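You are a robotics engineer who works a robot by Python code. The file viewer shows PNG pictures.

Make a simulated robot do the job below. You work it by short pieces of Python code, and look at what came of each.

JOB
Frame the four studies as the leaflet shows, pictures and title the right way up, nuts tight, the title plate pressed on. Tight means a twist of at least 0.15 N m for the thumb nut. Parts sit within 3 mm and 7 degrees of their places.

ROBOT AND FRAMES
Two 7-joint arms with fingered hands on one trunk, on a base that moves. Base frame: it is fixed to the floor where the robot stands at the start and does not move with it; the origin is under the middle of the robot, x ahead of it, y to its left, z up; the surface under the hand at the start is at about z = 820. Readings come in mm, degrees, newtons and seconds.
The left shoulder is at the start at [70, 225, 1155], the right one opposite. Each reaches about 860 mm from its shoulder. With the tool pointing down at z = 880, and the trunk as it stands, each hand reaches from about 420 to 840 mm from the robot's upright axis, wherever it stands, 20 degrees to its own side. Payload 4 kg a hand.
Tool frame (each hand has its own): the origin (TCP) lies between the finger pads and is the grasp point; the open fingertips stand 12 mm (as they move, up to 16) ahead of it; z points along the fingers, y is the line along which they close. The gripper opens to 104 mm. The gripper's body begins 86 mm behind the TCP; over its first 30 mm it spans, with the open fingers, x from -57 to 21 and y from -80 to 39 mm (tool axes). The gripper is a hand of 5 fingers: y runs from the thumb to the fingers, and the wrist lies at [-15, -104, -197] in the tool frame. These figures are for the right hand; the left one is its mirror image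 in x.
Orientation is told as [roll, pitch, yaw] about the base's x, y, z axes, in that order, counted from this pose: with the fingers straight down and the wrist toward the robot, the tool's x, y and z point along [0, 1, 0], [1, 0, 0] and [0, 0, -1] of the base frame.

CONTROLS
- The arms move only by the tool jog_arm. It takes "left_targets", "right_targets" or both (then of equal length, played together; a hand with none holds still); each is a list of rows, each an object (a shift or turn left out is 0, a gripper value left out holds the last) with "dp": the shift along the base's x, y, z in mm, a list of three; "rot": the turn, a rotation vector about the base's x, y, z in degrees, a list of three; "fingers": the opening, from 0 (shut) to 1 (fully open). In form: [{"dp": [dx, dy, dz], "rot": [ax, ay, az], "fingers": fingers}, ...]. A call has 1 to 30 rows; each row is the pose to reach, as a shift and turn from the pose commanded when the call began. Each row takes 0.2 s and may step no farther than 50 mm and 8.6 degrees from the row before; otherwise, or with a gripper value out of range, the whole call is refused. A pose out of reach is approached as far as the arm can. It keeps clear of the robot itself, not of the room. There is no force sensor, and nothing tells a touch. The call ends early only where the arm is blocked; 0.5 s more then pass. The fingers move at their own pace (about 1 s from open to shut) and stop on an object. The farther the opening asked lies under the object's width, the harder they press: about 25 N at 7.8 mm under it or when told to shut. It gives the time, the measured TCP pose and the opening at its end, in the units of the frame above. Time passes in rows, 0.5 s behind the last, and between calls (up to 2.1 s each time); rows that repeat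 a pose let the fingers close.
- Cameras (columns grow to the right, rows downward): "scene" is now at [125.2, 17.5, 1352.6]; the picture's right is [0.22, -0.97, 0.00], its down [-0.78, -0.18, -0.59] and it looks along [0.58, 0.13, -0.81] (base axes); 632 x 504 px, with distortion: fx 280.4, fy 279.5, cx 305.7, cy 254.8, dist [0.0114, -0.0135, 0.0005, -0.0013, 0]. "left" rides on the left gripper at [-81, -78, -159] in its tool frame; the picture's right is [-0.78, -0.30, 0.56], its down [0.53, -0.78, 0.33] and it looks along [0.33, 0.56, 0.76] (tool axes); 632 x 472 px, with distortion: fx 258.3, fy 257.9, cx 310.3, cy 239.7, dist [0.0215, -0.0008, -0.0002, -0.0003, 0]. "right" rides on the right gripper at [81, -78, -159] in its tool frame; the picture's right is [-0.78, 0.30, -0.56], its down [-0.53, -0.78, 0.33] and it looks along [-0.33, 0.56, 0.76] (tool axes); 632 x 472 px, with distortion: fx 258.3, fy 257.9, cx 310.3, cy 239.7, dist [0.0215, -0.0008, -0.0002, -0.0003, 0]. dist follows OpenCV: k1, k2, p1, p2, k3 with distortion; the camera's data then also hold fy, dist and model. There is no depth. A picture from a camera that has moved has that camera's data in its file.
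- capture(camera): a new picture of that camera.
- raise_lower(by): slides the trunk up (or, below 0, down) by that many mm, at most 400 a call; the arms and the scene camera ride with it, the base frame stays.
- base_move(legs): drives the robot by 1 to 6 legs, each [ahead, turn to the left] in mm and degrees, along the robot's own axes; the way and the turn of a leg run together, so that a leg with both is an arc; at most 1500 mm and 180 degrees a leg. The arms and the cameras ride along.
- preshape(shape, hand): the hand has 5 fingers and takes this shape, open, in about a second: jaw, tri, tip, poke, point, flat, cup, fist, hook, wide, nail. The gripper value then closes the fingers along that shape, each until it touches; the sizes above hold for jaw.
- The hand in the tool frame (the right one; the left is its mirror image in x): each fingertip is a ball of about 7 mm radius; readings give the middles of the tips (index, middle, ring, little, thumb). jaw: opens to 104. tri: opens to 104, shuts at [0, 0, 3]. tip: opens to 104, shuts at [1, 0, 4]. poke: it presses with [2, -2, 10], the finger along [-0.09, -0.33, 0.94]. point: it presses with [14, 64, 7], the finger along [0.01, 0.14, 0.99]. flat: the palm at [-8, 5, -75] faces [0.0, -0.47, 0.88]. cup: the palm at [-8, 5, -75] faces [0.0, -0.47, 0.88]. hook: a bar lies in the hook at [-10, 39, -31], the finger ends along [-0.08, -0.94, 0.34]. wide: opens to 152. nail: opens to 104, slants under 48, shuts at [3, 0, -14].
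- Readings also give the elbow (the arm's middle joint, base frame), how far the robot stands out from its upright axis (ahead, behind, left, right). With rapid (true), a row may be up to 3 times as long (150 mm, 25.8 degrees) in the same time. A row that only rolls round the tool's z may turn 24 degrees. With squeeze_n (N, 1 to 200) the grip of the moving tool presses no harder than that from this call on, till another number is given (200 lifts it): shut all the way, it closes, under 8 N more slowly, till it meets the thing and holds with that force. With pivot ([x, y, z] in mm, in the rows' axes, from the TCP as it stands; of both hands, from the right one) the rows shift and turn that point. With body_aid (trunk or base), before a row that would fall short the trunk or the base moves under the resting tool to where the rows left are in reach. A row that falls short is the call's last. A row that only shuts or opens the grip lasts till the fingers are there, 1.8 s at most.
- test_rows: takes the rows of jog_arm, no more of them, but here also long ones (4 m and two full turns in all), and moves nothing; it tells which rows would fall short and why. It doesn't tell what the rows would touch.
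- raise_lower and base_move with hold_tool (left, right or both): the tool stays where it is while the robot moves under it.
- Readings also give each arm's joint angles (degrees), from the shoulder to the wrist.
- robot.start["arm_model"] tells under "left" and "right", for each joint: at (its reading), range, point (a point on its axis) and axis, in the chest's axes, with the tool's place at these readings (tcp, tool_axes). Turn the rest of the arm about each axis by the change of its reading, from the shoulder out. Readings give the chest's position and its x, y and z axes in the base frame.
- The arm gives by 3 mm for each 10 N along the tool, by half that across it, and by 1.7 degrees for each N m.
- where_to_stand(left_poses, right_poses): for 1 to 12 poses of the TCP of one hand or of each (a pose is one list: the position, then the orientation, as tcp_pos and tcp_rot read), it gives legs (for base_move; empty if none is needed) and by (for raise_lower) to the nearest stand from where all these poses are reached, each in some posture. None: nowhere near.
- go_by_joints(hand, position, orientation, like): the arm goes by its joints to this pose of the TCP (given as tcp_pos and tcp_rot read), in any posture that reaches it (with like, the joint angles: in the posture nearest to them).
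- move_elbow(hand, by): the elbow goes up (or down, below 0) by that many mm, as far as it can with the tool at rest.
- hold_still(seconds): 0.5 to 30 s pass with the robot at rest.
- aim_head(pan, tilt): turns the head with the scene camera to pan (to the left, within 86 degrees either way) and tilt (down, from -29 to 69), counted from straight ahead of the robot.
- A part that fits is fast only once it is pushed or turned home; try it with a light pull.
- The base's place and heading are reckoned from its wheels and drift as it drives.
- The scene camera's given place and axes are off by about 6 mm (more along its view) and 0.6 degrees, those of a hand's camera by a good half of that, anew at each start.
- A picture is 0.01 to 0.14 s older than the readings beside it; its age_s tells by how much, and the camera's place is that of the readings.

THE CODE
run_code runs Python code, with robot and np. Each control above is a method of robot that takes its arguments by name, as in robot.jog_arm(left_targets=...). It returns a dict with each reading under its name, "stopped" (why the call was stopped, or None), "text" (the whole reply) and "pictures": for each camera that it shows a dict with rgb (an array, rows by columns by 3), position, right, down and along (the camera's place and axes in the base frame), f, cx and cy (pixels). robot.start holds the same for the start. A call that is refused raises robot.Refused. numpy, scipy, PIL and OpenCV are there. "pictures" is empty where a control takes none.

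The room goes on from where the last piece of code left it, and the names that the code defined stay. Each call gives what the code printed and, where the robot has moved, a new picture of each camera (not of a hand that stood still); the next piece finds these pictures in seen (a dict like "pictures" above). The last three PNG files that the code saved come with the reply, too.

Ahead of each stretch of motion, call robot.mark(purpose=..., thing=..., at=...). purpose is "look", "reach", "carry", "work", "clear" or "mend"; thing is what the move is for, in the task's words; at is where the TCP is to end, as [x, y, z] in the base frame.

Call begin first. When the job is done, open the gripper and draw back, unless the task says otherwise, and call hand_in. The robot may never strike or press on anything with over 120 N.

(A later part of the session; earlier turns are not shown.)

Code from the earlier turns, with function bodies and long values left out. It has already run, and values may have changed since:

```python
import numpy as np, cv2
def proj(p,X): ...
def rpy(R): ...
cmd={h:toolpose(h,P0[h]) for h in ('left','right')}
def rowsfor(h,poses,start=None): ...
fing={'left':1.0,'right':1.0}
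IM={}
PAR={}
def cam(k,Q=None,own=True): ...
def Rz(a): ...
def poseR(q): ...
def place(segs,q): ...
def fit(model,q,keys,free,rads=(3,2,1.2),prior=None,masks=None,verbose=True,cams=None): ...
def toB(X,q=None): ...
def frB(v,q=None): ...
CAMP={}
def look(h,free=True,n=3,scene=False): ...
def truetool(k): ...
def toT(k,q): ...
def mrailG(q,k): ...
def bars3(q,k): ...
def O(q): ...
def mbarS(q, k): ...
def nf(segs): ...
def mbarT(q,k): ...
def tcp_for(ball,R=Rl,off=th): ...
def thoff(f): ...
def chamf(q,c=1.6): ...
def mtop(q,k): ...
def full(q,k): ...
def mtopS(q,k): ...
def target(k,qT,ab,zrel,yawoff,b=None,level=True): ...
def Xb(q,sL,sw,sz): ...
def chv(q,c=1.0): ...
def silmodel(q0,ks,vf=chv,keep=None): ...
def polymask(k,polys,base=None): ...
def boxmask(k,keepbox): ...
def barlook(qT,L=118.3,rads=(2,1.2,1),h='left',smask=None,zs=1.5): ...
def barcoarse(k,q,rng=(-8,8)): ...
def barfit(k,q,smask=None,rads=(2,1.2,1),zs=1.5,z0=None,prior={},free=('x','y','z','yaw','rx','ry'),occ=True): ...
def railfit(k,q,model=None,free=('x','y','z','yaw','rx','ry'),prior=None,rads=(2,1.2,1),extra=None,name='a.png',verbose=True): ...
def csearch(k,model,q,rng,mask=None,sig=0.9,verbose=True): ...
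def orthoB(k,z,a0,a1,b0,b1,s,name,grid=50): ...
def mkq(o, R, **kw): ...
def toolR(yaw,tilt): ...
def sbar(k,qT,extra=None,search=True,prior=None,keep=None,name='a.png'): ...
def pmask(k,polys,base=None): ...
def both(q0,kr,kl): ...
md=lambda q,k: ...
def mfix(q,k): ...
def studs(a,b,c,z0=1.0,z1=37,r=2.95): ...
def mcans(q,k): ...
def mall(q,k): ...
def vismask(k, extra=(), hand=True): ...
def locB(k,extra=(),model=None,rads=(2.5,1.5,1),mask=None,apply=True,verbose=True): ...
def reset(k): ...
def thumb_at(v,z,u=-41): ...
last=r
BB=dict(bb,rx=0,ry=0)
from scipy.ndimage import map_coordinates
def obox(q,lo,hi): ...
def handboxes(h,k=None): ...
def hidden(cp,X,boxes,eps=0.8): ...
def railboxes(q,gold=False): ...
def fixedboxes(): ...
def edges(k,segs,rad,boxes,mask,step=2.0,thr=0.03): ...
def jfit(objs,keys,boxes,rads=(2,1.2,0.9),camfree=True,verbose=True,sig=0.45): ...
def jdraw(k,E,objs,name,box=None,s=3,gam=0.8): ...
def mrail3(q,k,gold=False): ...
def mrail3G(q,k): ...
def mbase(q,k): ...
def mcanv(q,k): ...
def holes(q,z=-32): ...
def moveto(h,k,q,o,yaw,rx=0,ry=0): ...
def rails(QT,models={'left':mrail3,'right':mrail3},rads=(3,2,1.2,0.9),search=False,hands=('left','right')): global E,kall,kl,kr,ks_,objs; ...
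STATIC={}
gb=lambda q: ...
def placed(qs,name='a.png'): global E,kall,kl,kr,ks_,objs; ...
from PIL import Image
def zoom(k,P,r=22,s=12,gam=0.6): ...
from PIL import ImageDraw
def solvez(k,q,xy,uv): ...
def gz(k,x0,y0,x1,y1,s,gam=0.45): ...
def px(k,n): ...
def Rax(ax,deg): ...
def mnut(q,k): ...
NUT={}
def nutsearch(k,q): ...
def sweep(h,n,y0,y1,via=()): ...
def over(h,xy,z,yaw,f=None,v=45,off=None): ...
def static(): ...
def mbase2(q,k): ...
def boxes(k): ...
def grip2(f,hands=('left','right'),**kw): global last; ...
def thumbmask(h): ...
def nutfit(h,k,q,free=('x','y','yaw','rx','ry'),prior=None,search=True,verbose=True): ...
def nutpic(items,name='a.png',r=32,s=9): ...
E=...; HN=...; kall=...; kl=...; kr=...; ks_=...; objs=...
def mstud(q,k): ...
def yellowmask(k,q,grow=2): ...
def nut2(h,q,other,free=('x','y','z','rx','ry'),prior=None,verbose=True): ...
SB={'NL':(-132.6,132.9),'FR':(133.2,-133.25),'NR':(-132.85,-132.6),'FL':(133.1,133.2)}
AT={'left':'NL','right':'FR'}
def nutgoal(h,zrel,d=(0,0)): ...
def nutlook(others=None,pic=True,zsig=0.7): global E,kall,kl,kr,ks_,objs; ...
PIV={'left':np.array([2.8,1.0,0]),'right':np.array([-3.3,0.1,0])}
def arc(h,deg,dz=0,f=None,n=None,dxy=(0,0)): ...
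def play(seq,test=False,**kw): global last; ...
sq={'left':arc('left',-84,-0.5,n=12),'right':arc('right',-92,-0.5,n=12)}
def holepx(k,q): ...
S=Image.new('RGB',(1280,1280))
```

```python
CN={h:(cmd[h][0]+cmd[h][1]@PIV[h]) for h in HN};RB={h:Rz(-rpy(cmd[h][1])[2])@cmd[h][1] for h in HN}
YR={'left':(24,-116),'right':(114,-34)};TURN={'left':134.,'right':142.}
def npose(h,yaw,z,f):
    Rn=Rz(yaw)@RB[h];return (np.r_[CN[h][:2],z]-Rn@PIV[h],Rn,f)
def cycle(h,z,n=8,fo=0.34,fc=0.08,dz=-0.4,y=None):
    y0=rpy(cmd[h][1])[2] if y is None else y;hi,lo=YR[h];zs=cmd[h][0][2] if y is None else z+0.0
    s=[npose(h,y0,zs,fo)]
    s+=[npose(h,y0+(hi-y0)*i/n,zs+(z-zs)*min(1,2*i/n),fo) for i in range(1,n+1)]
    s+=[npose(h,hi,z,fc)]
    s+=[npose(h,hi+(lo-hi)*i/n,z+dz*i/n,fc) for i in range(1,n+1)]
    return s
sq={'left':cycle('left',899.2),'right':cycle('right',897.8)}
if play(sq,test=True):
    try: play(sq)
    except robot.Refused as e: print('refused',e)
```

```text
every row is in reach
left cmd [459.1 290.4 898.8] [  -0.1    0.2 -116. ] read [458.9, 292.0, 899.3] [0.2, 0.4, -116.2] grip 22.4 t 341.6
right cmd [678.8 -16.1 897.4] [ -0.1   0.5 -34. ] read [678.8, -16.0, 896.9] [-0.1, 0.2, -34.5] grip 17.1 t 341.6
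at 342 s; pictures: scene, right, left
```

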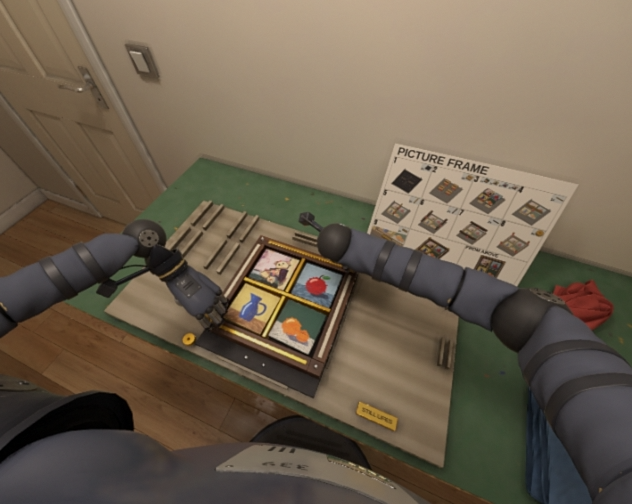

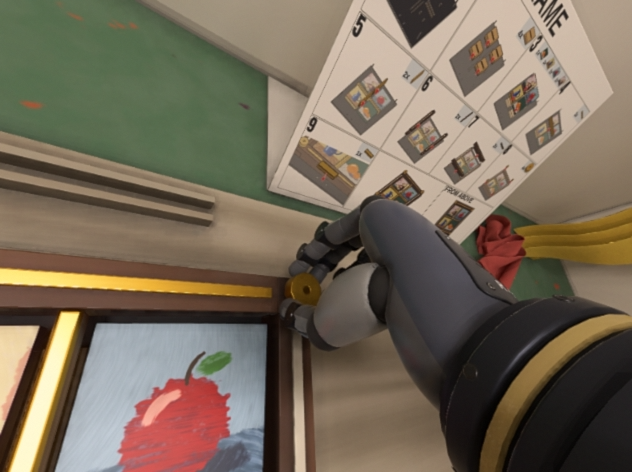

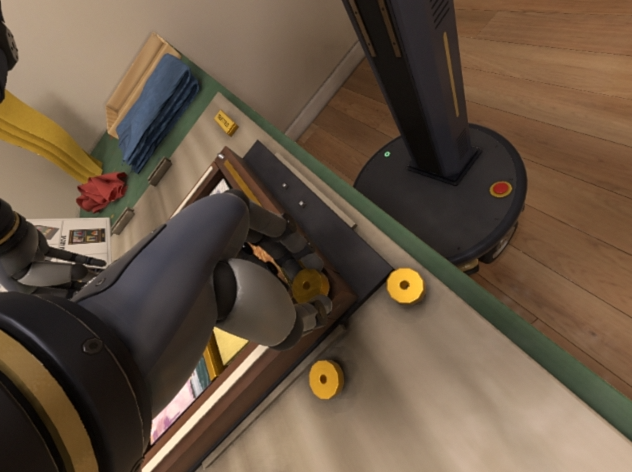

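```python
TURN['left']+=140;TURN['right']+=148
def nutz(h,k,z0=52,verbose=True):
    p=frB([*SB[AT[h]],z0],BB);q=dict(HN[h],x=p[0],y=p[1],z=p[2],rx=0,ry=0,Tn=11.3);m=thumbmask(h)
    best=None
    q=csearch(k,mnut,q,dict(z=(4,0.5),yaw=(12.5,2.5)),mask=m,verbose=False)
    q=fit(mnut,q,[k],('x','y','z','yaw'),rads=(1.5,1),masks={k:m},prior=dict(x=(p[0],0.15),y=(p[1],0.15)),verbose=False)
    if verbose: print(h,k,'top z_rel',round(q['z']-BB['z'],2),'off',(O(q)-p)[:2].round(2),'yaw',round(q['yaw']%30,1),'tool z',round(truetool(k)[0][2],1))
    return q
def nutcheck(hands=('left','right'),pic=True):
    global kl,kr,ks_,kall,objs,E
    import io,contextlib
    with contextlib.redirect_stdout(io.StringIO()):
        kr=look('right',free=False,scene=True);kl=look('left',free=False)
    ks_=kr[:-1]+'s';kall={'left':kl,'right':kr}
    objs=static();E=jfit(objs,[kl,kr],boxes,rads=(2,1.2,0.9),verbose=False)
    for h in hands: HN[h]=nutz(h,kall[h],HN[h]['z']-BB['z']);print('    tips',last[h+'_fingertips'],'turned',TURN[h])
    if pic: nutpic([(kall[h],HN[h]) for h in hands],r=32,s=10)
for h,ks in (('left',('190_l','192_l','194_l','196_l')),('right',('189_r','191_r','193_r','195_r'))):
    for k in ks: nutz(h,k)
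nutcheck()
```

```text
left 190_l top z_rel 52.24 off [ 0.27 -0.13] yaw 28.6 tool z 897.7
left 192_l top z_rel 53.09 off [ 0.02 -0.18] yaw 25.6 tool z 898.2
left 194_l top z_rel 53.32 off [0.23 0.08] yaw 18.1 tool z 897.9
left 196_l top z_rel 52.63 off [0.15 0.05] yaw 17.8 tool z 898.1
right 189_r top z_rel 52.29 off [ 0.02 -0.01] yaw 12.2 tool z 900.2
right 191_r top z_rel 51.3 off [-0.07  0.19] yaw 12.6 tool z 899.7
right 193_r top z_rel 52.05 off [-0.17 -0.04] yaw 8.6 tool z 900.6
right 195_r top z_rel 51.76 off [-0.19 -0.03] yaw 27.1 tool z 901.1
left 198_l top z_rel 52.57 off [ 0.01 -0.01] yaw 6.0 tool z 898.6
    tips [[-7.1, 16.0, 3.2], [11.1, 17.4, 4.2], [27.4, 12.9, 0.7], [42.5, 14.6, -12.0], [-0.9, -16.6, 2.2]] turned 274.0
right 197_r top z_rel 51.98 off [-0.    0.01] yaw 25.7 tool z 898.7
    tips [[7.4, 14.1, 4.0], [-11.2, 15.3, 4.2], [-26.0, 9.3, 0.1], [-41.9, 10.6, -12.4], [1.1, -17.9, 1.3]] turned 290.0
at 342 s; pictures: a.png
```

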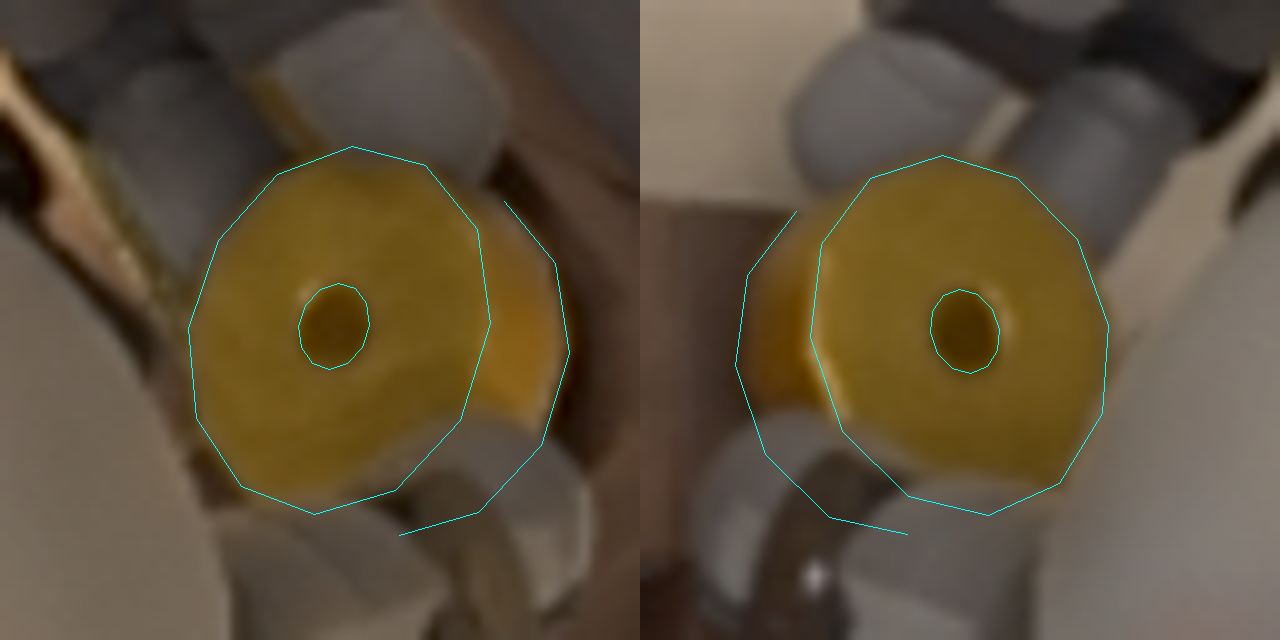

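```python
YR={'left':(24,-116),'right':(110,-32)}
def cycles(Z,k=2,n=6,**kw):
    sq={}
    for h,z in Z.items():
        s=cycle(h,z,n=n,dz=-0.3,**kw)
        for j in range(k-1): s+=cycle(h,z-0.0,n=n,dz=-0.3,y=YR[h][1],**kw)
        sq[h]=s
    r=play(sq)
    for h in Z: TURN[h]+=k*(YR[h][0]-YR[h][1])
    return r
Z={'left':899.0,'right':897.2}
try:
    r=cycles(Z,n=7,k=1)
    r=cycles(Z,n=6,k=2)
except robot.Refused as e: print('refused',e)
nutcheck()
```

```text
left cmd [459.1 290.4 898.7] [  -0.1    0.2 -116. ] read [458.9, 291.7, 899.7] [0.0, 0.4, -116.0] grip 17.8 t 348.8
right cmd [678.7 -16.  896.9] [ -0.1   0.5 -32. ] read [678.6, -15.6, 897.6] [0.1, 0.4, -31.9] grip 19.4 t 348.8
left cmd [459.1 290.4 898.7] [  -0.1    0.2 -116. ] read [459.1, 291.6, 899.1] [0.0, 0.0, -116.2] grip 19.4 t 360.2
right cmd [678.7 -16.  896.9] [ -0.1   0.5 -32. ] read [678.4, -16.4, 897.4] [0.4, 0.2, -32.0] grip 17.5 t 360.2
left 200_l top z_rel 51.45 off [0.18 0.04] yaw 20.3 tool z 898.1
    tips [[-6.9, 15.3, 3.5], [11.0, 17.8, 3.8], [28.5, 11.1, 0.4], [43.0, 13.4, -12.9], [-0.5, -16.5, 1.8]] turned 694.0
right 199_r top z_rel 50.06 off [-0.2  -0.06] yaw 17.6 tool z 897.5
    tips [[6.5, 13.8, 5.1], [-11.2, 17.3, 3.9], [-28.5, 8.8, 0.6], [-42.6, 12.4, -12.1], [0.8, -18.3, 2.9]] turned 716.0
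at 360 s; pictures: scene, left, a.png
```

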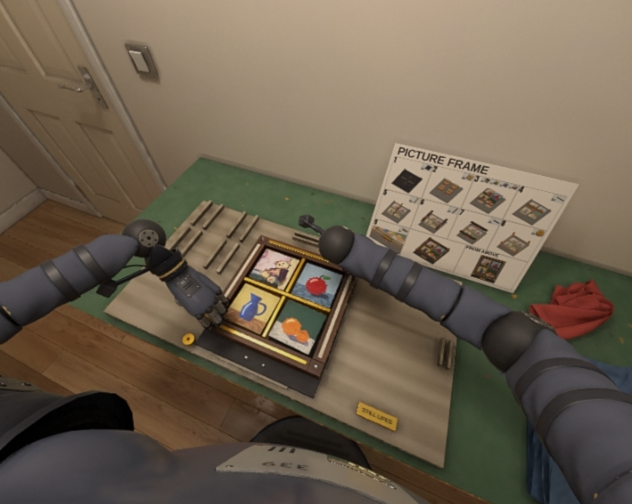

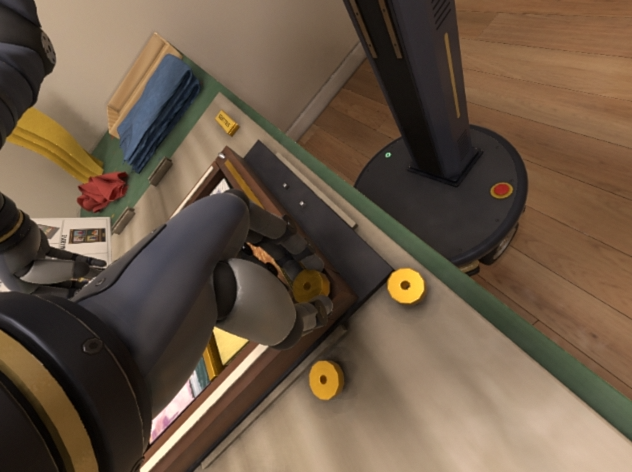

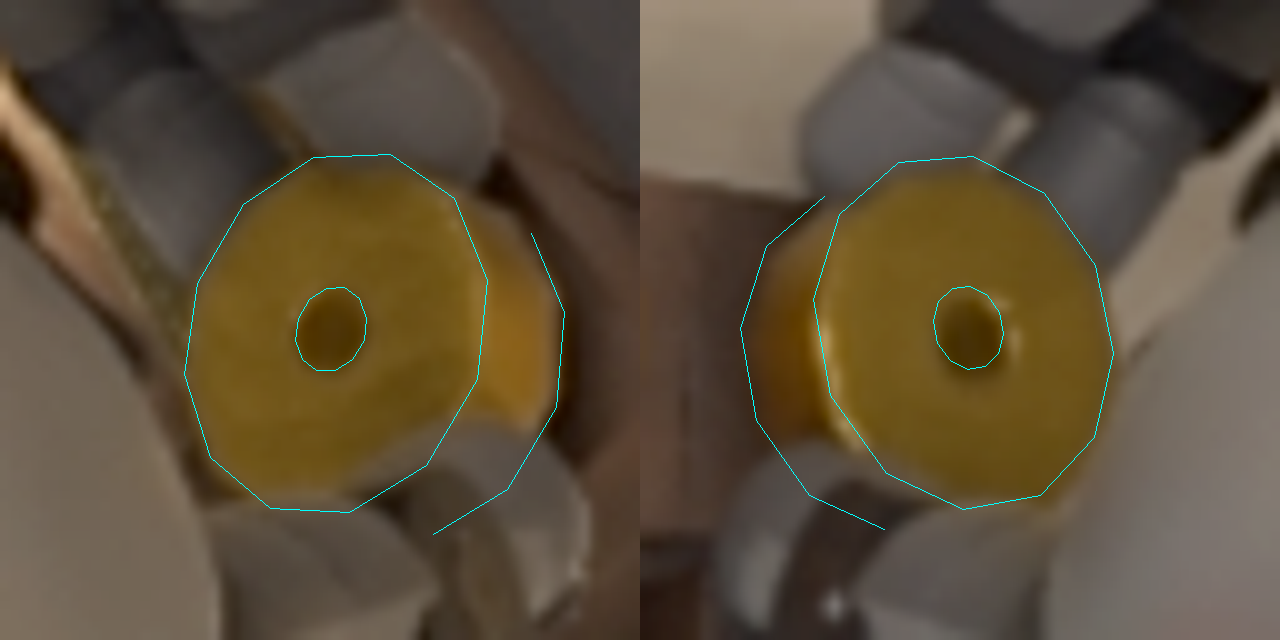

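```python
Z={'left':898.5,'right':897.2}
for i in range(3):
    r=cycles(Z,n=6,k=2);print('   elbows',r.get('left_elbow'),r.get('right_elbow'),r['right_joint angles'],r['left_joint angles'])
    if r['stopped']: break
nutcheck()
```

```text
left cmd [459.1 290.4 898.2] [  -0.1    0.2 -116. ] read [460.7, 292.1, 898.8] [0.0, 0.4, -116.5] grip 19.8 t 371.4
right cmd [678.7 -16.  896.9] [ -0.1   0.5 -32. ] read [678.8, -17.6, 896.6] [0.4, 0.2, -31.7] grip 15.3 t 371.4
   elbows [244.8, 514.2, 1149.4] [457.8, -263.2, 1102.9] [51.1, 9.4, -76.6, 83.8, 14.9, -96.9, 98.7] [8.8, 62.3, -28.5, 107.4, 95.1, -82.4, -92.7]
left cmd [459.1 290.4 898.2] [  -0.1    0.2 -116. ] read [460.0, 294.0, 897.1] [0.3, 0.2, -115.9] grip 18.3 t 383.2
right cmd [678.7 -16.  896.9] [ -0.1   0.5 -32. ] read [678.2, -15.3, 896.4] [-0.2, 0.6, -32.1] grip 18.3 t 383.2
   elbows [241.6, 510.1, 1149.3] [460.4, -259.1, 1105.7] [52.3, 9.0, -77.8, 83.0, 16.8, -97.1, 99.4] [8.0, 62.1, -27.6, 107.4, 95.0, -82.3, -92.4]
left cmd [459.1 290.4 898.2] [  -0.1    0.2 -116. ] read [460.2, 294.0, 897.3] [0.1, 0.1, -116.2] grip 18.8 t 394.2
right cmd [678.7 -16.  896.9] [ -0.1   0.5 -32. ] read [678.9, -15.7, 897.4] [0.1, 0.4, -31.8] grip 17.6 t 394.2
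   elbows [241.6, 510.1, 1149.3] [450.5, -254.3, 1092.7] [48.8, 8.2, -73.0, 83.1, 11.9, -97.7, 95.6] [8.3, 62.0, -27.8, 107.2, 95.2, -82.5, -92.7]
left 202_l top z_rel 48.81 off [0.2  0.06] yaw 2.7 tool z 897.7
    tips [[-5.7, 15.5, 4.0], [12.2, 17.6, 3.9], [26.5, 11.5, 0.3], [41.8, 13.7, -11.6], [-0.5, -17.3, 2.7]] turned 1534.0
right 201_r top z_rel 47.58 off [0.09 0.05] yaw 27.7 tool z 899.4
    tips [[7.0, 12.9, 4.2], [-12.5, 16.8, 4.0], [-26.5, 9.4, 0.1], [-42.1, 12.1, -12.7], [-1.3, -18.0, 3.2]] turned 1568.0
at 394 s; pictures: scene, a.png
```

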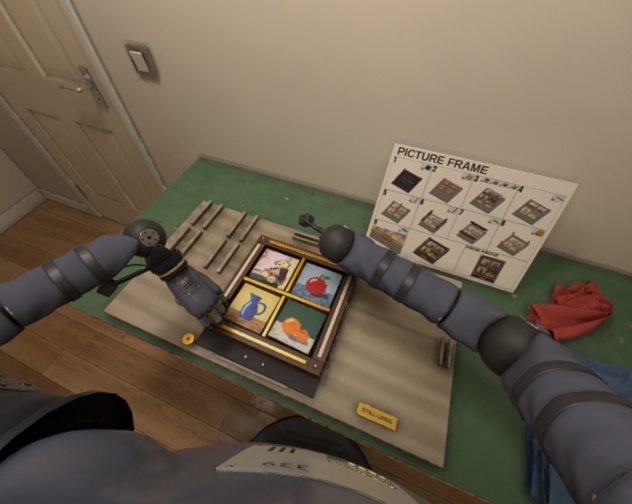

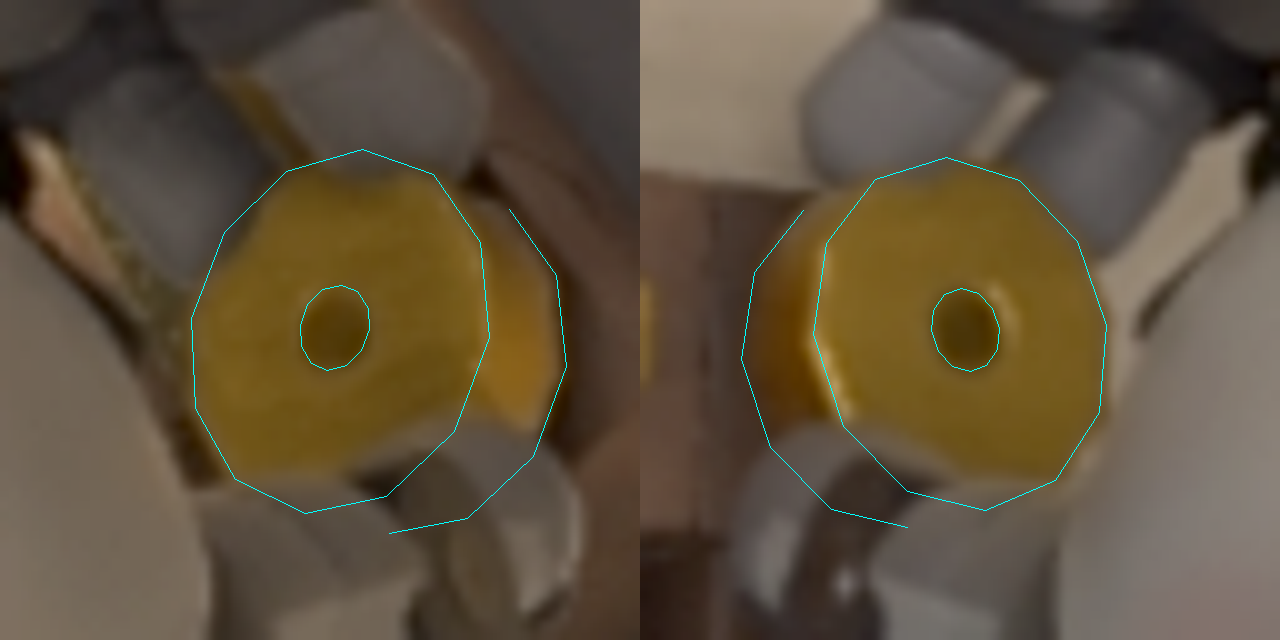

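```python
def nutyaw(k,q,mask=None,plot=None):
    p=cam(k);im=cv2.GaussianBlur(np.log(IM[k]['rgb'].astype(np.float32)+12),(0,0),0.5)
    c=p['position']-O(q);th=np.radians(np.arange(0,360,2.0));rs=np.arange(11.6,15.3,0.1);D=[]
    for ring,z in ((0,0.0),(1,-q['Tn'])):
        for t in th:
            d=np.array([np.cos(t),np.sin(t),0]);f=(c[:2]@d[:2]-13.4)/np.linalg.norm(c[:2])
            if ring==1 and f<0.25: continue
            u=proj(p,O(q)+[0,0,z]+rs[:,None]*d)
            ui=u.round().astype(int)
            if ui.min()<2 or ui[:,0].max()>im.shape[1]-3 or ui[:,1].max()>im.shape[0]-3: continue
            if mask is not None and mask[ui[:,1],ui[:,0]].any(): continue
            pr=np.stack([map_coordinates(im[...,ch],[u[:,1],u[:,0]],order=3 if False else 1) for ch in range(3)],-1)
            if ring==0 and f>0: s=pr[:,0]-pr[:,1]
            else: s=-(pr[:,0]+pr[:,1]-1.5*pr[:,2])
            g=s[6:]-s[:-6];j=g.argmax()
            if g[j]<0.03 or j in(0,len(g)-1): continue
            w=np.clip(g-0.6*g[j],0,None);D.append((ring if ring else (2 if f>0 else 0),t,(w*rs[3:-3]).sum()/w.sum(),min(g[j]/0.15,1)))
    D=np.array(D);res=[]
    # remove slow trends within each run of samples
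    rr=np.zeros(len(D));ok=np.zeros(len(D),bool)
    for i,(g,t,r_,w) in enumerate(D):
        dt=np.degrees((D[:,1]-t+np.pi)%(2*np.pi)-np.pi);m=(D[:,0]==g)&(np.abs(dt)<=15.1)
        if m.sum()>=13: rr[i]=r_-D[m,2].mean();ok[i]=True
    ok&=np.abs(rr)<0.5;z=(D[ok,3]*rr[ok]*np.exp(12j*D[ok,1]))
    out={}
    for g in (0,1,2,None):
        m=np.ones(ok.sum(),bool) if g is None else D[ok,0]==g
        if m.sum()>5: a=2*z[m].sum()/D[ok,3][m].sum();out[g]=(round(float(np.degrees(np.angle(a))/12%30),1),round(abs(a),2),int(m.sum()))
    return out
for h,ks in (('left',('186_l','188_l','190_l','192_l','194_l','196_l','198_l','200_l','202_l')),('right',('185_r','187_r','189_r','191_r','193_r','195_r','197_r','199_r','201_r'))):
    for k in ks:
        t,Rr=truetool(k);q=dict(HN[h],rx=0,ry=0,Tn=11.3);q.update(zip('xyz',t+Rr@(PIV[h]+[0,0,0.5])))
        q=csearch(k,mnut,q,dict(u=(3,.5),v=(3,.5)),mask=thumbmask(h),verbose=False);q=fit(mnut,q,[k],('x','y','yaw'),rads=(1.5,1),masks={k:thumbmask(h)},verbose=False)
        o=nutyaw(k,q,thumbmask(h));print(k,'tool yaw',round(rpy(Rr)[2],1),'in-tool',round((o[None][0]-rpy(Rr)[2])%30,1),o)
```

```text
186_l tool yaw 21.9 in-tool 3.7 {0: (25.9, np.float64(0.27), 39), 1: (13.9, np.float64(0.12), 6), None: (25.6, np.float64(0.22), 48)}
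188_l tool yaw 21.8 in-tool 5.5 {0: (26.5, np.float64(0.21), 41), 1: (4.4, np.float64(0.09), 17), 2: (14.2, np.float64(0.03), 12), None: (27.3, np.float64(0.14), 70)}
190_l tool yaw 21.8 in-tool 5.5 {0: (25.0, np.float64(0.17), 35), 1: (0.8, np.float64(0.16), 24), 2: (29.5, np.float64(0.2), 11), None: (27.3, np.float64(0.14), 70)}
192_l tool yaw -27.9 in-tool 10.0 {0: (6.6, np.float64(0.04), 41), 1: (21.8, np.float64(0.11), 16), 2: (12.3, np.float64(0.12), 22), None: (12.1, np.float64(0.02), 79)}
194_l tool yaw -112.2 in-tool 12.5 {0: (18.2, np.float64(0.12), 39), None: (20.3, np.float64(0.1), 44)}
196_l tool yaw -112.4 in-tool 10.3 {0: (18.1, np.float64(0.15), 41), 2: (11.4, np.float64(0.12), 9), None: (17.9, np.float64(0.14), 50)}
198_l tool yaw -116.2 in-tool 16.0 {0: (17.6, np.float64(0.06), 14), None: (19.8, np.float64(0.06), 17)}
200_l tool yaw -116.1 in-tool 13.8 {0: (17.7, np.float64(0.04), 42), None: (17.7, np.float64(0.04), 42)}
202_l tool yaw -115.9 in-tool 10.7 {0: (13.6, np.float64(0.17), 29), 1: (19.4, np.float64(0.21), 7), 2: (28.8, np.float64(0.12), 6), None: (14.8, np.float64(0.15), 42)}
185_r tool yaw 112.1 in-tool 20.5 {0: (12.6, np.float64(0.19), 35), None: (12.6, np.float64(0.19), 35)}
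187_r tool yaw 112.2 in-tool 20.6 {0: (12.9, np.float64(0.22), 35), 2: (11.8, np.float64(0.25), 8), None: (12.8, np.float64(0.22), 43)}
189_r tool yaw 112.2 in-tool 15.0 {0: (6.9, np.float64(0.22), 33), 2: (11.2, np.float64(0.2), 18), None: (7.2, np.float64(0.22), 54)}
191_r tool yaw 62.6 in-tool 21.6 {0: (23.7, np.float64(0.19), 33), 2: (26.5, np.float64(0.14), 26), None: (24.2, np.float64(0.17), 59)}
193_r tool yaw -29.9 in-tool 21.7 {0: (21.5, np.float64(0.15), 37), 2: (23.6, np.float64(0.13), 13), None: (21.8, np.float64(0.15), 50)}
195_r tool yaw -29.9 in-tool 23.6 {0: (24.0, np.float64(0.15), 23), 2: (21.7, np.float64(0.08), 14), None: (23.7, np.float64(0.13), 37)}
197_r tool yaw -34.3 in-tool 2.7 {0: (27.9, np.float64(0.14), 34), 2: (0.7, np.float64(0.22), 11), None: (28.4, np.float64(0.15), 45)}
199_r tool yaw -31.9 in-tool 24.0 {0: (21.7, np.float64(0.12), 34), 1: (25.4, np.float64(0.06), 9), 2: (22.2, np.float64(0.17), 14), None: (22.1, np.float64(0.11), 57)}
201_r tool yaw -31.5 in-tool 0.7 {0: (28.6, np.float64(0.15), 23), 2: (1.2, np.float64(0.15), 13), None: (29.2, np.float64(0.14), 36)}
at 394 s; pictures: none, as the robot has not moved
```

```python
Z={'left':897.5,'right':896.2}
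def report(hands=('left','right')):
    nutcheck(hands)
    for h in hands: print('   ',h,'yaw',nutyaw(kall[h],HN[h],thumbmask(h)),'rot read',last[h+'_tcp_rot'],'cmd',rpy(cmd[h][1]).round(1))
r=cycles(Z,n=6,k=2);report()
r=cycles(Z,n=6,k=2);report()
```

```text
left cmd [459.1 290.4 897.2] [  -0.1    0.2 -116. ] read [455.7, 290.8, 896.8] [-0.1, -0.4, -116.2] grip 11.4 t 405.5
right cmd [678.7 -16.  895.9] [ -0.1   0.5 -32. ] read [683.2, -9.3, 901.0] [1.1, -0.1, -31.4] grip 9.4 t 405.5
left 204_l top z_rel 45.77 off [-0. -0.] yaw 22.5 tool z 895.2
    tips [[-5.9, 10.2, 3.1], [11.0, 15.9, 4.7], [26.4, 7.9, -0.1], [43.3, 8.5, -12.1], [-9.8, 0.9, -1.8]] turned 1814.0
right 203_r top z_rel 47.09 off [-0.04 -0.01] yaw 20.5 tool z 901.6
    tips [[6.4, 3.2, 2.6], [-10.9, 18.0, 6.3], [-27.9, 8.7, 0.9], [-43.7, 6.5, -11.9], [4.6, -5.3, -0.2]] turned 1852.0
    left yaw {} rot read [-0.1, -0.4, -116.2] cmd [  -0.1    0.2 -116. ]
    right yaw {} rot read [1.1, -0.1, -31.4] cmd [ -0.1   0.5 -32. ]
left cmd [459.1 290.4 897.2] [  -0.1    0.2 -116. ] read [454.7, 291.1, 895.5] [-0.4, -0.3, -116.3] grip 15.0 t 416.2
right cmd [678.7 -16.  895.9] [ -0.1   0.5 -32. ] read [683.1, -8.9, 899.0] [1.0, 0.3, -31.4] grip 16.2 t 416.2
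left 206_l top z_rel 44.78 off [0.06 0.02] yaw 11.0 tool z 895.5
    tips [[-4.6, 10.2, 2.9], [11.4, 16.0, 4.2], [27.8, 8.8, 0.8], [43.4, 11.4, -11.8], [-10.1, 1.7, -3.1]] turned 2094.0
right 205_r top z_rel 47.77 off [-0.    0.01] yaw 6.7 tool z 900.0
    tips [[5.9, 7.2, 1.9], [-9.9, 18.6, 3.9], [-27.9, 10.5, 0.6], [-42.3, 12.7, -12.0], [3.0, -11.1, 1.5]] turned 2136.0
    left yaw {} rot read [-0.4, -0.3, -116.3] cmd [  -0.1    0.2 -116. ]
    right yaw {0: (0.1, np.float64(0.28), 8), None: (0.1, np.float64(0.28), 8)} rot read [1.0, 0.3, -31.4] cmd [ -0.1   0.5 -32. ]
at 416 s; pictures: scene, right, left, a.png
```

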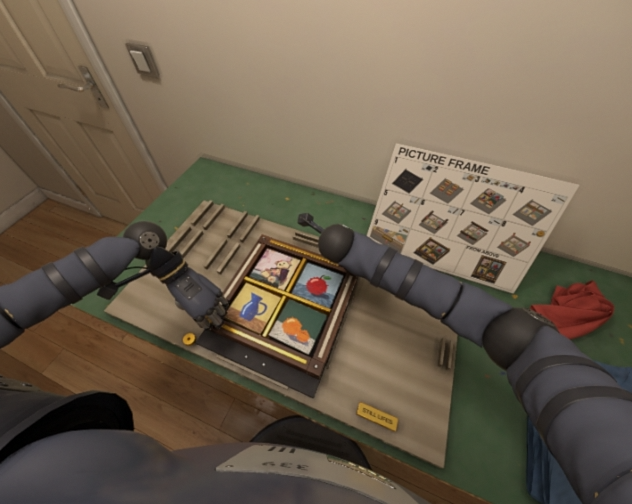

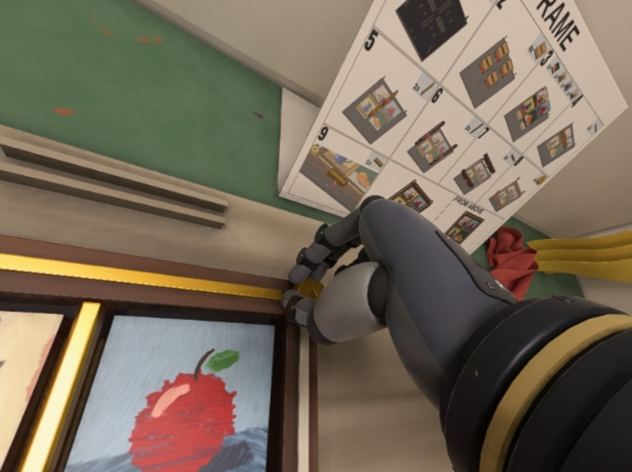

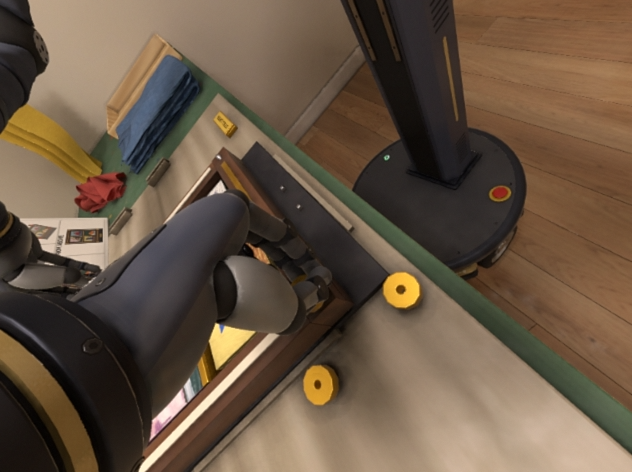

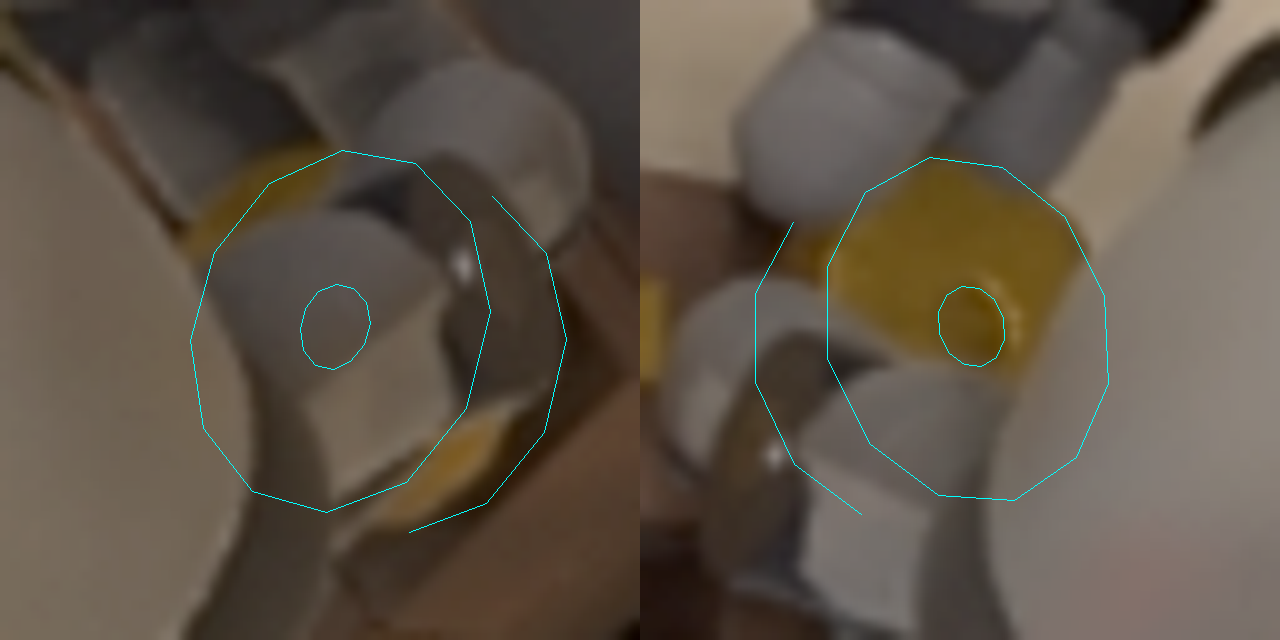

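```python
play({h:[(cmd[h][0]+[0,0,1.5],cmd[h][1],0.38)]*3 for h in HN})
for h in HN: HN[h]['z']=BB['z']+46
report()
for h in HN: print(h,nutyaw(kall[h],HN[h],None))
print({n:np.round([PAR[f'{k}{b}{i}'] for b in 'tr' for i in range(3)],2) for n,k in kall.items()})
```

```text
left cmd [459.1 290.4 898.7] [  -0.1    0.2 -116. ] read [459.8, 292.6, 899.3] [-0.2, 0.2, -116.2] grip 40.1 t 417.4
right cmd [678.7 -16.  897.4] [ -0.1   0.5 -32. ] read [677.6, -15.0, 898.7] [0.1, 0.5, -32.0] grip 39.5 t 417.4
left 208_l top z_rel 49.55 off [0.09 0.05] yaw 1.3 tool z 898.1
    tips [[-6.0, 26.5, 4.1], [10.8, 26.8, 4.2], [28.3, 26.9, 0.7], [41.6, 28.9, -12.4], [1.4, -30.1, 3.1]] turned 2094.0
right 207_r top z_rel 48.48 off [0.18 0.08] yaw 28.3 tool z 899.2
    tips [[6.4, 26.5, 3.7], [-11.3, 27.4, 4.3], [-27.8, 27.4, 1.3], [-43.6, 29.6, -11.7], [-0.5, -28.3, 3.3]] turned 2136.0
    left yaw {0: (13.4, np.float64(0.07), 43), None: (13.2, np.float64(0.07), 47)} rot read [-0.2, 0.2, -116.2] cmd [  -0.1    0.2 -116. ]
    right yaw {0: (29.7, np.float64(0.12), 34), 1: (25.5, np.float64(0.09), 20), 2: (1.6, np.float64(0.17), 17), None: (29.1, np.float64(0.11), 71)} rot read [0.1, 0.5, -32.0] cmd [ -0.1   0.5 -32. ]
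left {0: (14.2, np.float64(0.15), 68), 1: (17.4, np.float64(0.23), 29), None: (15.5, np.float64(0.16), 101)}
right {0: (28.7, np.float64(0.11), 86), 1: (24.9, np.float64(0.07), 34), 2: (0.9, np.float64(0.18), 30), None: (28.6, np.float64(0.1), 150)}
{'left': array([-0.14, -1.97, -0.72, -0.04, -0.  ,  0.04]), 'right': array([ 1.25,  1.7 ,  0.13,  0.02, -0.03,  0.2 ])}
at 417 s; pictures: scene, right, left, a.png
```

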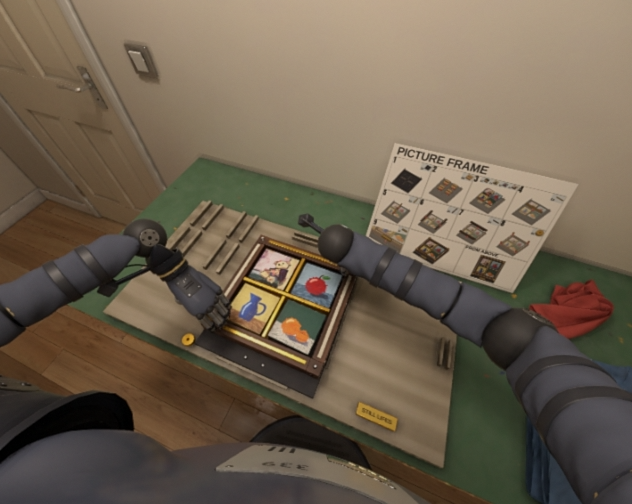

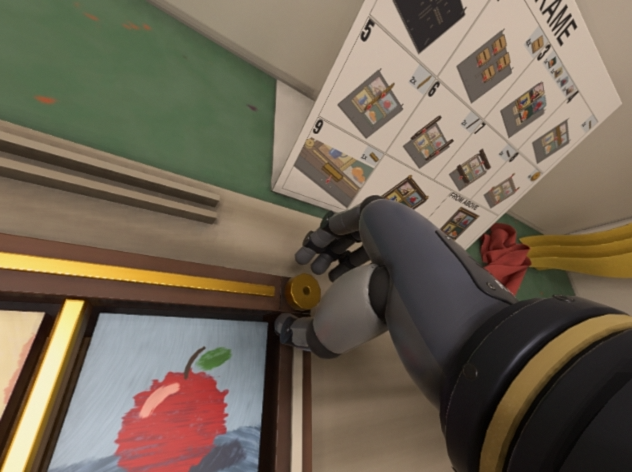

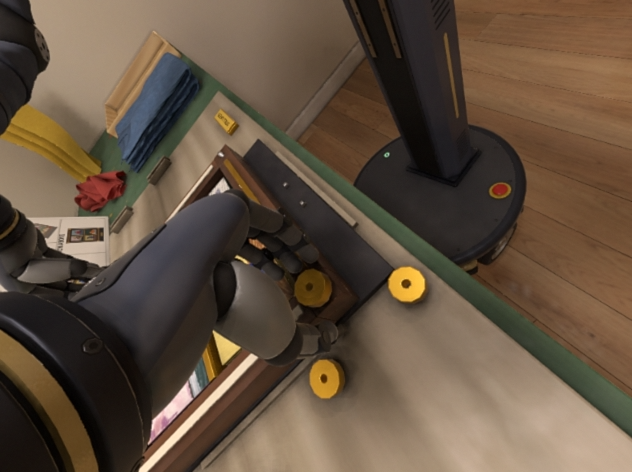

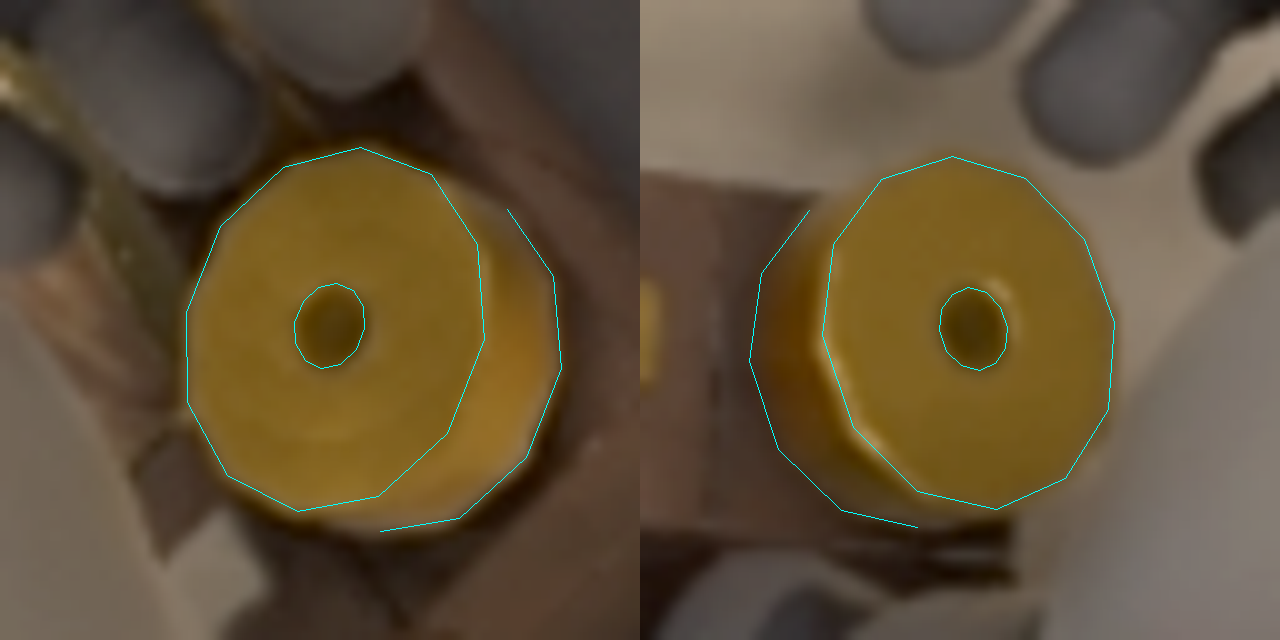

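```python
for n,keys in (('n2',['208_l','182_l','179_r','175_r','194_l']),('n3',['208_l','192_l','186_l','180_l','140_r'])):
    q=dict(NUT[n],Tn=11.0)
    q=csearch(keys[0],mnut,q,dict(u=(2,.5),v=(2,.5),yaw=(12.5,2.5)),verbose=False)
    NUT[n]=fit(mnut,q,keys,('x','y','z','yaw','Rn','rh'),rads=(2,1.2,1))
S=Image.new('RGB',(1440,960))
for i,(k,q) in enumerate((('179_r',NUT['n1']),('175_r',NUT['n2']),('208_l',NUT['n3']),('208_l',NUT['n2']),('140_r',NUT['n3']),('166_r',NUT['n3']))):
    r={'140_r':20,'166_r':12}.get(k,30);s=240//r
    if i==0: q=dict(q,x=551.5,y=356.3,z=852.3)
    im,(x0,y0)=zoom(k,O(q)-[0,0,6],r=r,s=s,gam=0.55);d=ImageDraw.Draw(im)
    c=cam(k)['position']-O(q);a0=np.arctan2(c[1],c[0])
    for z,col in ((0,(0,255,255)),(-10,(255,0,0)),(-13,(0,255,0)),(-16,(0,0,255))):
        P=O(q)+np.array([[13.4*np.cos(t),13.4*np.sin(t),z] for t in a0+np.radians(np.arange(-80,81,20))])
        for p in (proj(cam(k),P)-[x0,y0]+0.5)*s: d.ellipse([p[0]-1.5,p[1]-1.5,p[0]+1.5,p[1]+1.5],fill=col)
    S.paste(im,((i%3)*480,(i//3)*480))
S.save('a.png')
```

```text
{'x': (520.73, 0.06), 'y': (321.77, 0.05), 'z': (852.94, 0.1), 'yaw': (6.86, 1.38), 'Rn': (13.9, 0.04), 'rh': (3.4, 0.06)} {'208_l': (5, 0.23), '182_l': (56, 0.23), '179_r': (58, 0.26), '175_r': (49, 0.17), '194_l': (18, 0.31)}
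{'x': (419.07, 0.06), 'y': (330.45, 0.06), 'z': (853.27, 0.12), 'yaw': (20.18, 1.94), 'Rn': (13.8, 0.08), 'rh': (3.53, 0.09)} {'208_l': (52, 0.15), '192_l': (15, 0.38), '186_l': (0, None), '180_l': (38, 0.38), '140_r': (24, 0.34)}
at 417 s; pictures: a.png
```

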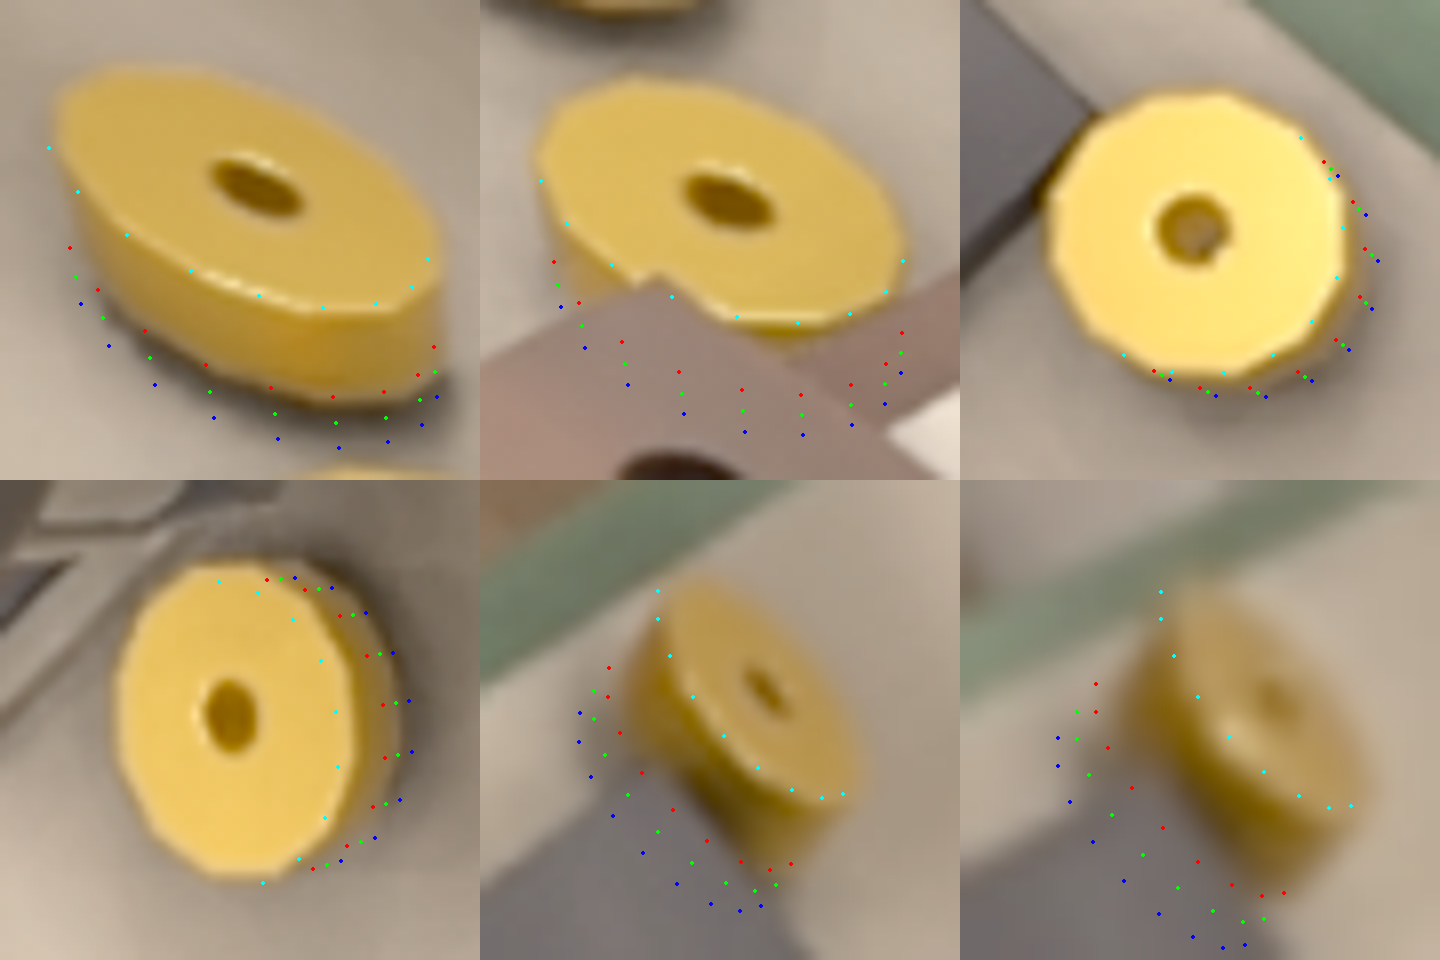

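```python
def intool(h):
    t,Rr=truetool(kall[h]);p=frB([*SB[AT[h]],48.3],BB);return (Rr.T@(p-t)).round(2),(cmd[h][0]-t).round(2)
for h in HN: print(h,intool(h))
def swing(h,y1,z1,f,n):
    y0=rpy(cmd[h][1])[2];z0=cmd[h][0][2]
    return [npose(h,y0+(y1-y0)*i/n,z0 if i<n else z1,f) for i in range(1,n+1)]
play({'left':swing('left',-93,896.0,0.38,6),'right':swing('right',87,894.2,0.38,6)})
for h in HN: HN[h]['z']=BB['z']+48.3
report()
for h in HN: print(h,intool(h),nutyaw(kall[h],HN[h],None),'yaw err',round(rpy(truetool(kall[h])[1])[2]-rpy(cmd[h][1])[2],2))
```

```text
left (array([2.07, 1.61, 2.51]), array([-1.7 , -0.6 ,  0.59]))
right (array([-6.02,  1.73,  3.6 ]), array([-0.78, -2.54, -1.83]))
Traceback (most recent call last):
  File "code229", line 7, in <module>
    play({'left':swing('left',-93,896.0,0.38,6),'right':swing('right',87,894.2,0.38,6)})
    ~~~~^^^^^^^^^^^^^^^^^^^^^^^^^^^^^^^^^^^^^^^^^^^^^^^^^^^^^^^^^^^^^^^^^^^^^^^^^^^^^^^^
  File "code218", line 12, in play
    r=robot.jog_arm(**args,**kw);last=r
Refused: row 6 steps farther than a row can; nothing moved
at 417 s; pictures: scene
```

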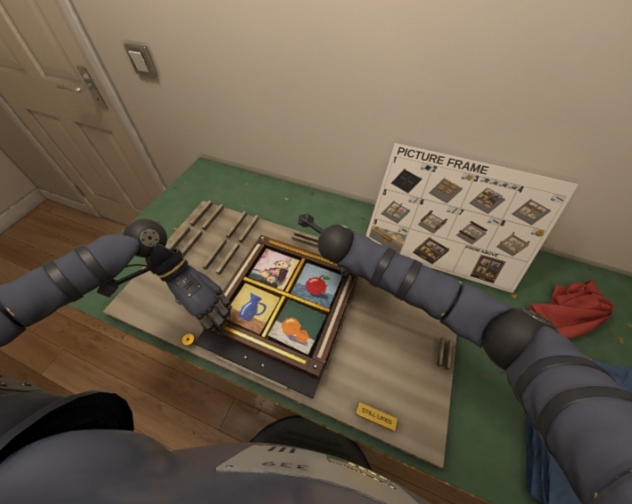

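```python
def mall(q,k):
    s=[];Rb=poseR(BB);ob=O(BB)
    for n,o in STATIC.items():
        for a,b in nf(place(o['model'](o['q'],k),o['q'])): s.append((Rb.T@(a-ob),Rb.T@(b-ob)))
    return s+mbase2(q,k)
def boardscene(k,ref='181_s'):
    for b in 'tr':
        for i in range(3): PAR[f'{k}{b}{i}']=PAR[f'{ref}{b}{i}']
    CAMP.pop(k,None)
    o={'b':dict(model=mall,q=dict(BB),free=('x','y','yaw'))}
    jfit(o,[k],boxes,rads=(2,1.2,0.9),camfree=False,verbose=False);q=o['b']['q']
    d=toB(O(q),BB);print(k,'board shift a,b',d[:2].round(2),'yaw',round(q['yaw']-BB['yaw'],2));return q
for k in ('193_s','197_s','201_s','207_s'): boardscene(k)
a=IM['197_s']['rgb'].astype(float);b=IM['207_s']['rgb'].astype(float)
for n,(x0,y0,x1,y1) in dict(canvas=(255,290,310,345),title=(352,398,402,432),rests=(185,205,250,250),nut=(178,330,198,350)).items():
    sft,_=cv2.phaseCorrelate(a[y0:y1,x0:x1].mean(2),b[y0:y1,x0:x1].mean(2),cv2.createHanningWindow((x1-x0,y1-y0),cv2.CV_64F));print(n,np.round(sft,2))
```

```text
193_s board shift a,b [ 0.03 -0.18] yaw 0.05
197_s board shift a,b [-0.15 -0.32] yaw 0.01
201_s board shift a,b [ 0.82 -0.79] yaw -0.4
207_s board shift a,b [ 0.08 -0.68] yaw -0.27
canvas [-0.18 -0.03]
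title [0.2  0.37]
rests [-0.53  0.42]
nut [-0.32  0.21]
at 417 s; pictures: none, as the robot has not moved
```

```python
CN['right']=CN['right']+0.6*(cmd['right'][1]@np.array([-2.7,1.6,0]))
def swing(h,y1,z1,f,n):
    y0=rpy(cmd[h][1])[2];z0=cmd[h][0][2];c0=(cmd[h][0]+cmd[h][1]@PIV[h])[:2]-CN[h][:2];out=[]
    yy=y1-np.sign(y1-y0)*3
    for i in range(1,n+1):
        p,Rn,_=npose(h,y0+(yy-y0)*i/n,z0,f);out.append((p+np.r_[c0*(1-i/n),0],Rn,f))
    return out+[npose(h,y1,z1,f)]
play({'left':swing('left',-93,896.0,0.38,6),'right':swing('right',87,894.2,0.38,6)})
for h in HN: HN[h]['z']=BB['z']+48.3
def yawerr(h): return round(rpy(truetool(kall[h])[1])[2]-rpy(cmd[h][1])[2],2)
report()
for h in HN: print(h,intool(h),nutyaw(kall[h],HN[h],None),'yaw err',yawerr(h))
```

```text
left cmd [458.4 289.4 896. ] [ -0.1   0.2 -93. ] read [460.3, 290.8, 897.3] [-0.2, -0.1, -93.1] grip 39.3 t 419.4
right cmd [673.7 -20.7 894.2] [-0.1  0.5 87. ] read [679.4, -19.5, 895.7] [-0.3, 0.1, 86.2] grip 40.2 t 419.4
left 210_l top z_rel 48.3 off [-0.01  0.03] yaw 30.0 tool z 895.8
    tips [[-6.2, 25.9, 3.7], [10.8, 26.8, 4.2], [28.3, 26.9, 0.7], [41.6, 28.9, -12.4], [-0.9, -27.2, 3.1]] turned 2094.0
right 209_r top z_rel 51.97 off [ 0.   -0.02] yaw 25.0 tool z 896.2
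    tips [[4.5, 24.8, 3.0], [-11.3, 27.4, 4.3], [-27.8, 27.4, 1.3], [-43.6, 29.6, -11.7], [-0.5, -28.3, 3.3]] turned 2136.0
    left yaw {0: (11.5, np.float64(0.09), 15), 2: (26.9, np.float64(0.17), 34), None: (27.2, np.float64(0.03), 52)} rot read [-0.2, -0.1, -93.1] cmd [ -0.1   0.2 -93. ]
    right yaw {} rot read [-0.3, 0.1, 86.2] cmd [-0.1  0.5 87. ]
left (array([1.05, 1.33, 0.25]), array([-2.54, -0.63,  0.16])) {0: (16.3, np.float64(0.06), 32), 1: (15.9, np.float64(0.25), 26), 2: (26.9, np.float64(0.17), 47), None: (17.4, np.float64(0.09), 105)} yaw err -0.16
right (array([ 2.26, -0.93,  0.55]), array([-6.39, -1.99, -1.98])) {} yaw err -0.44
at 419 s; pictures: scene, right, left, a.png
```

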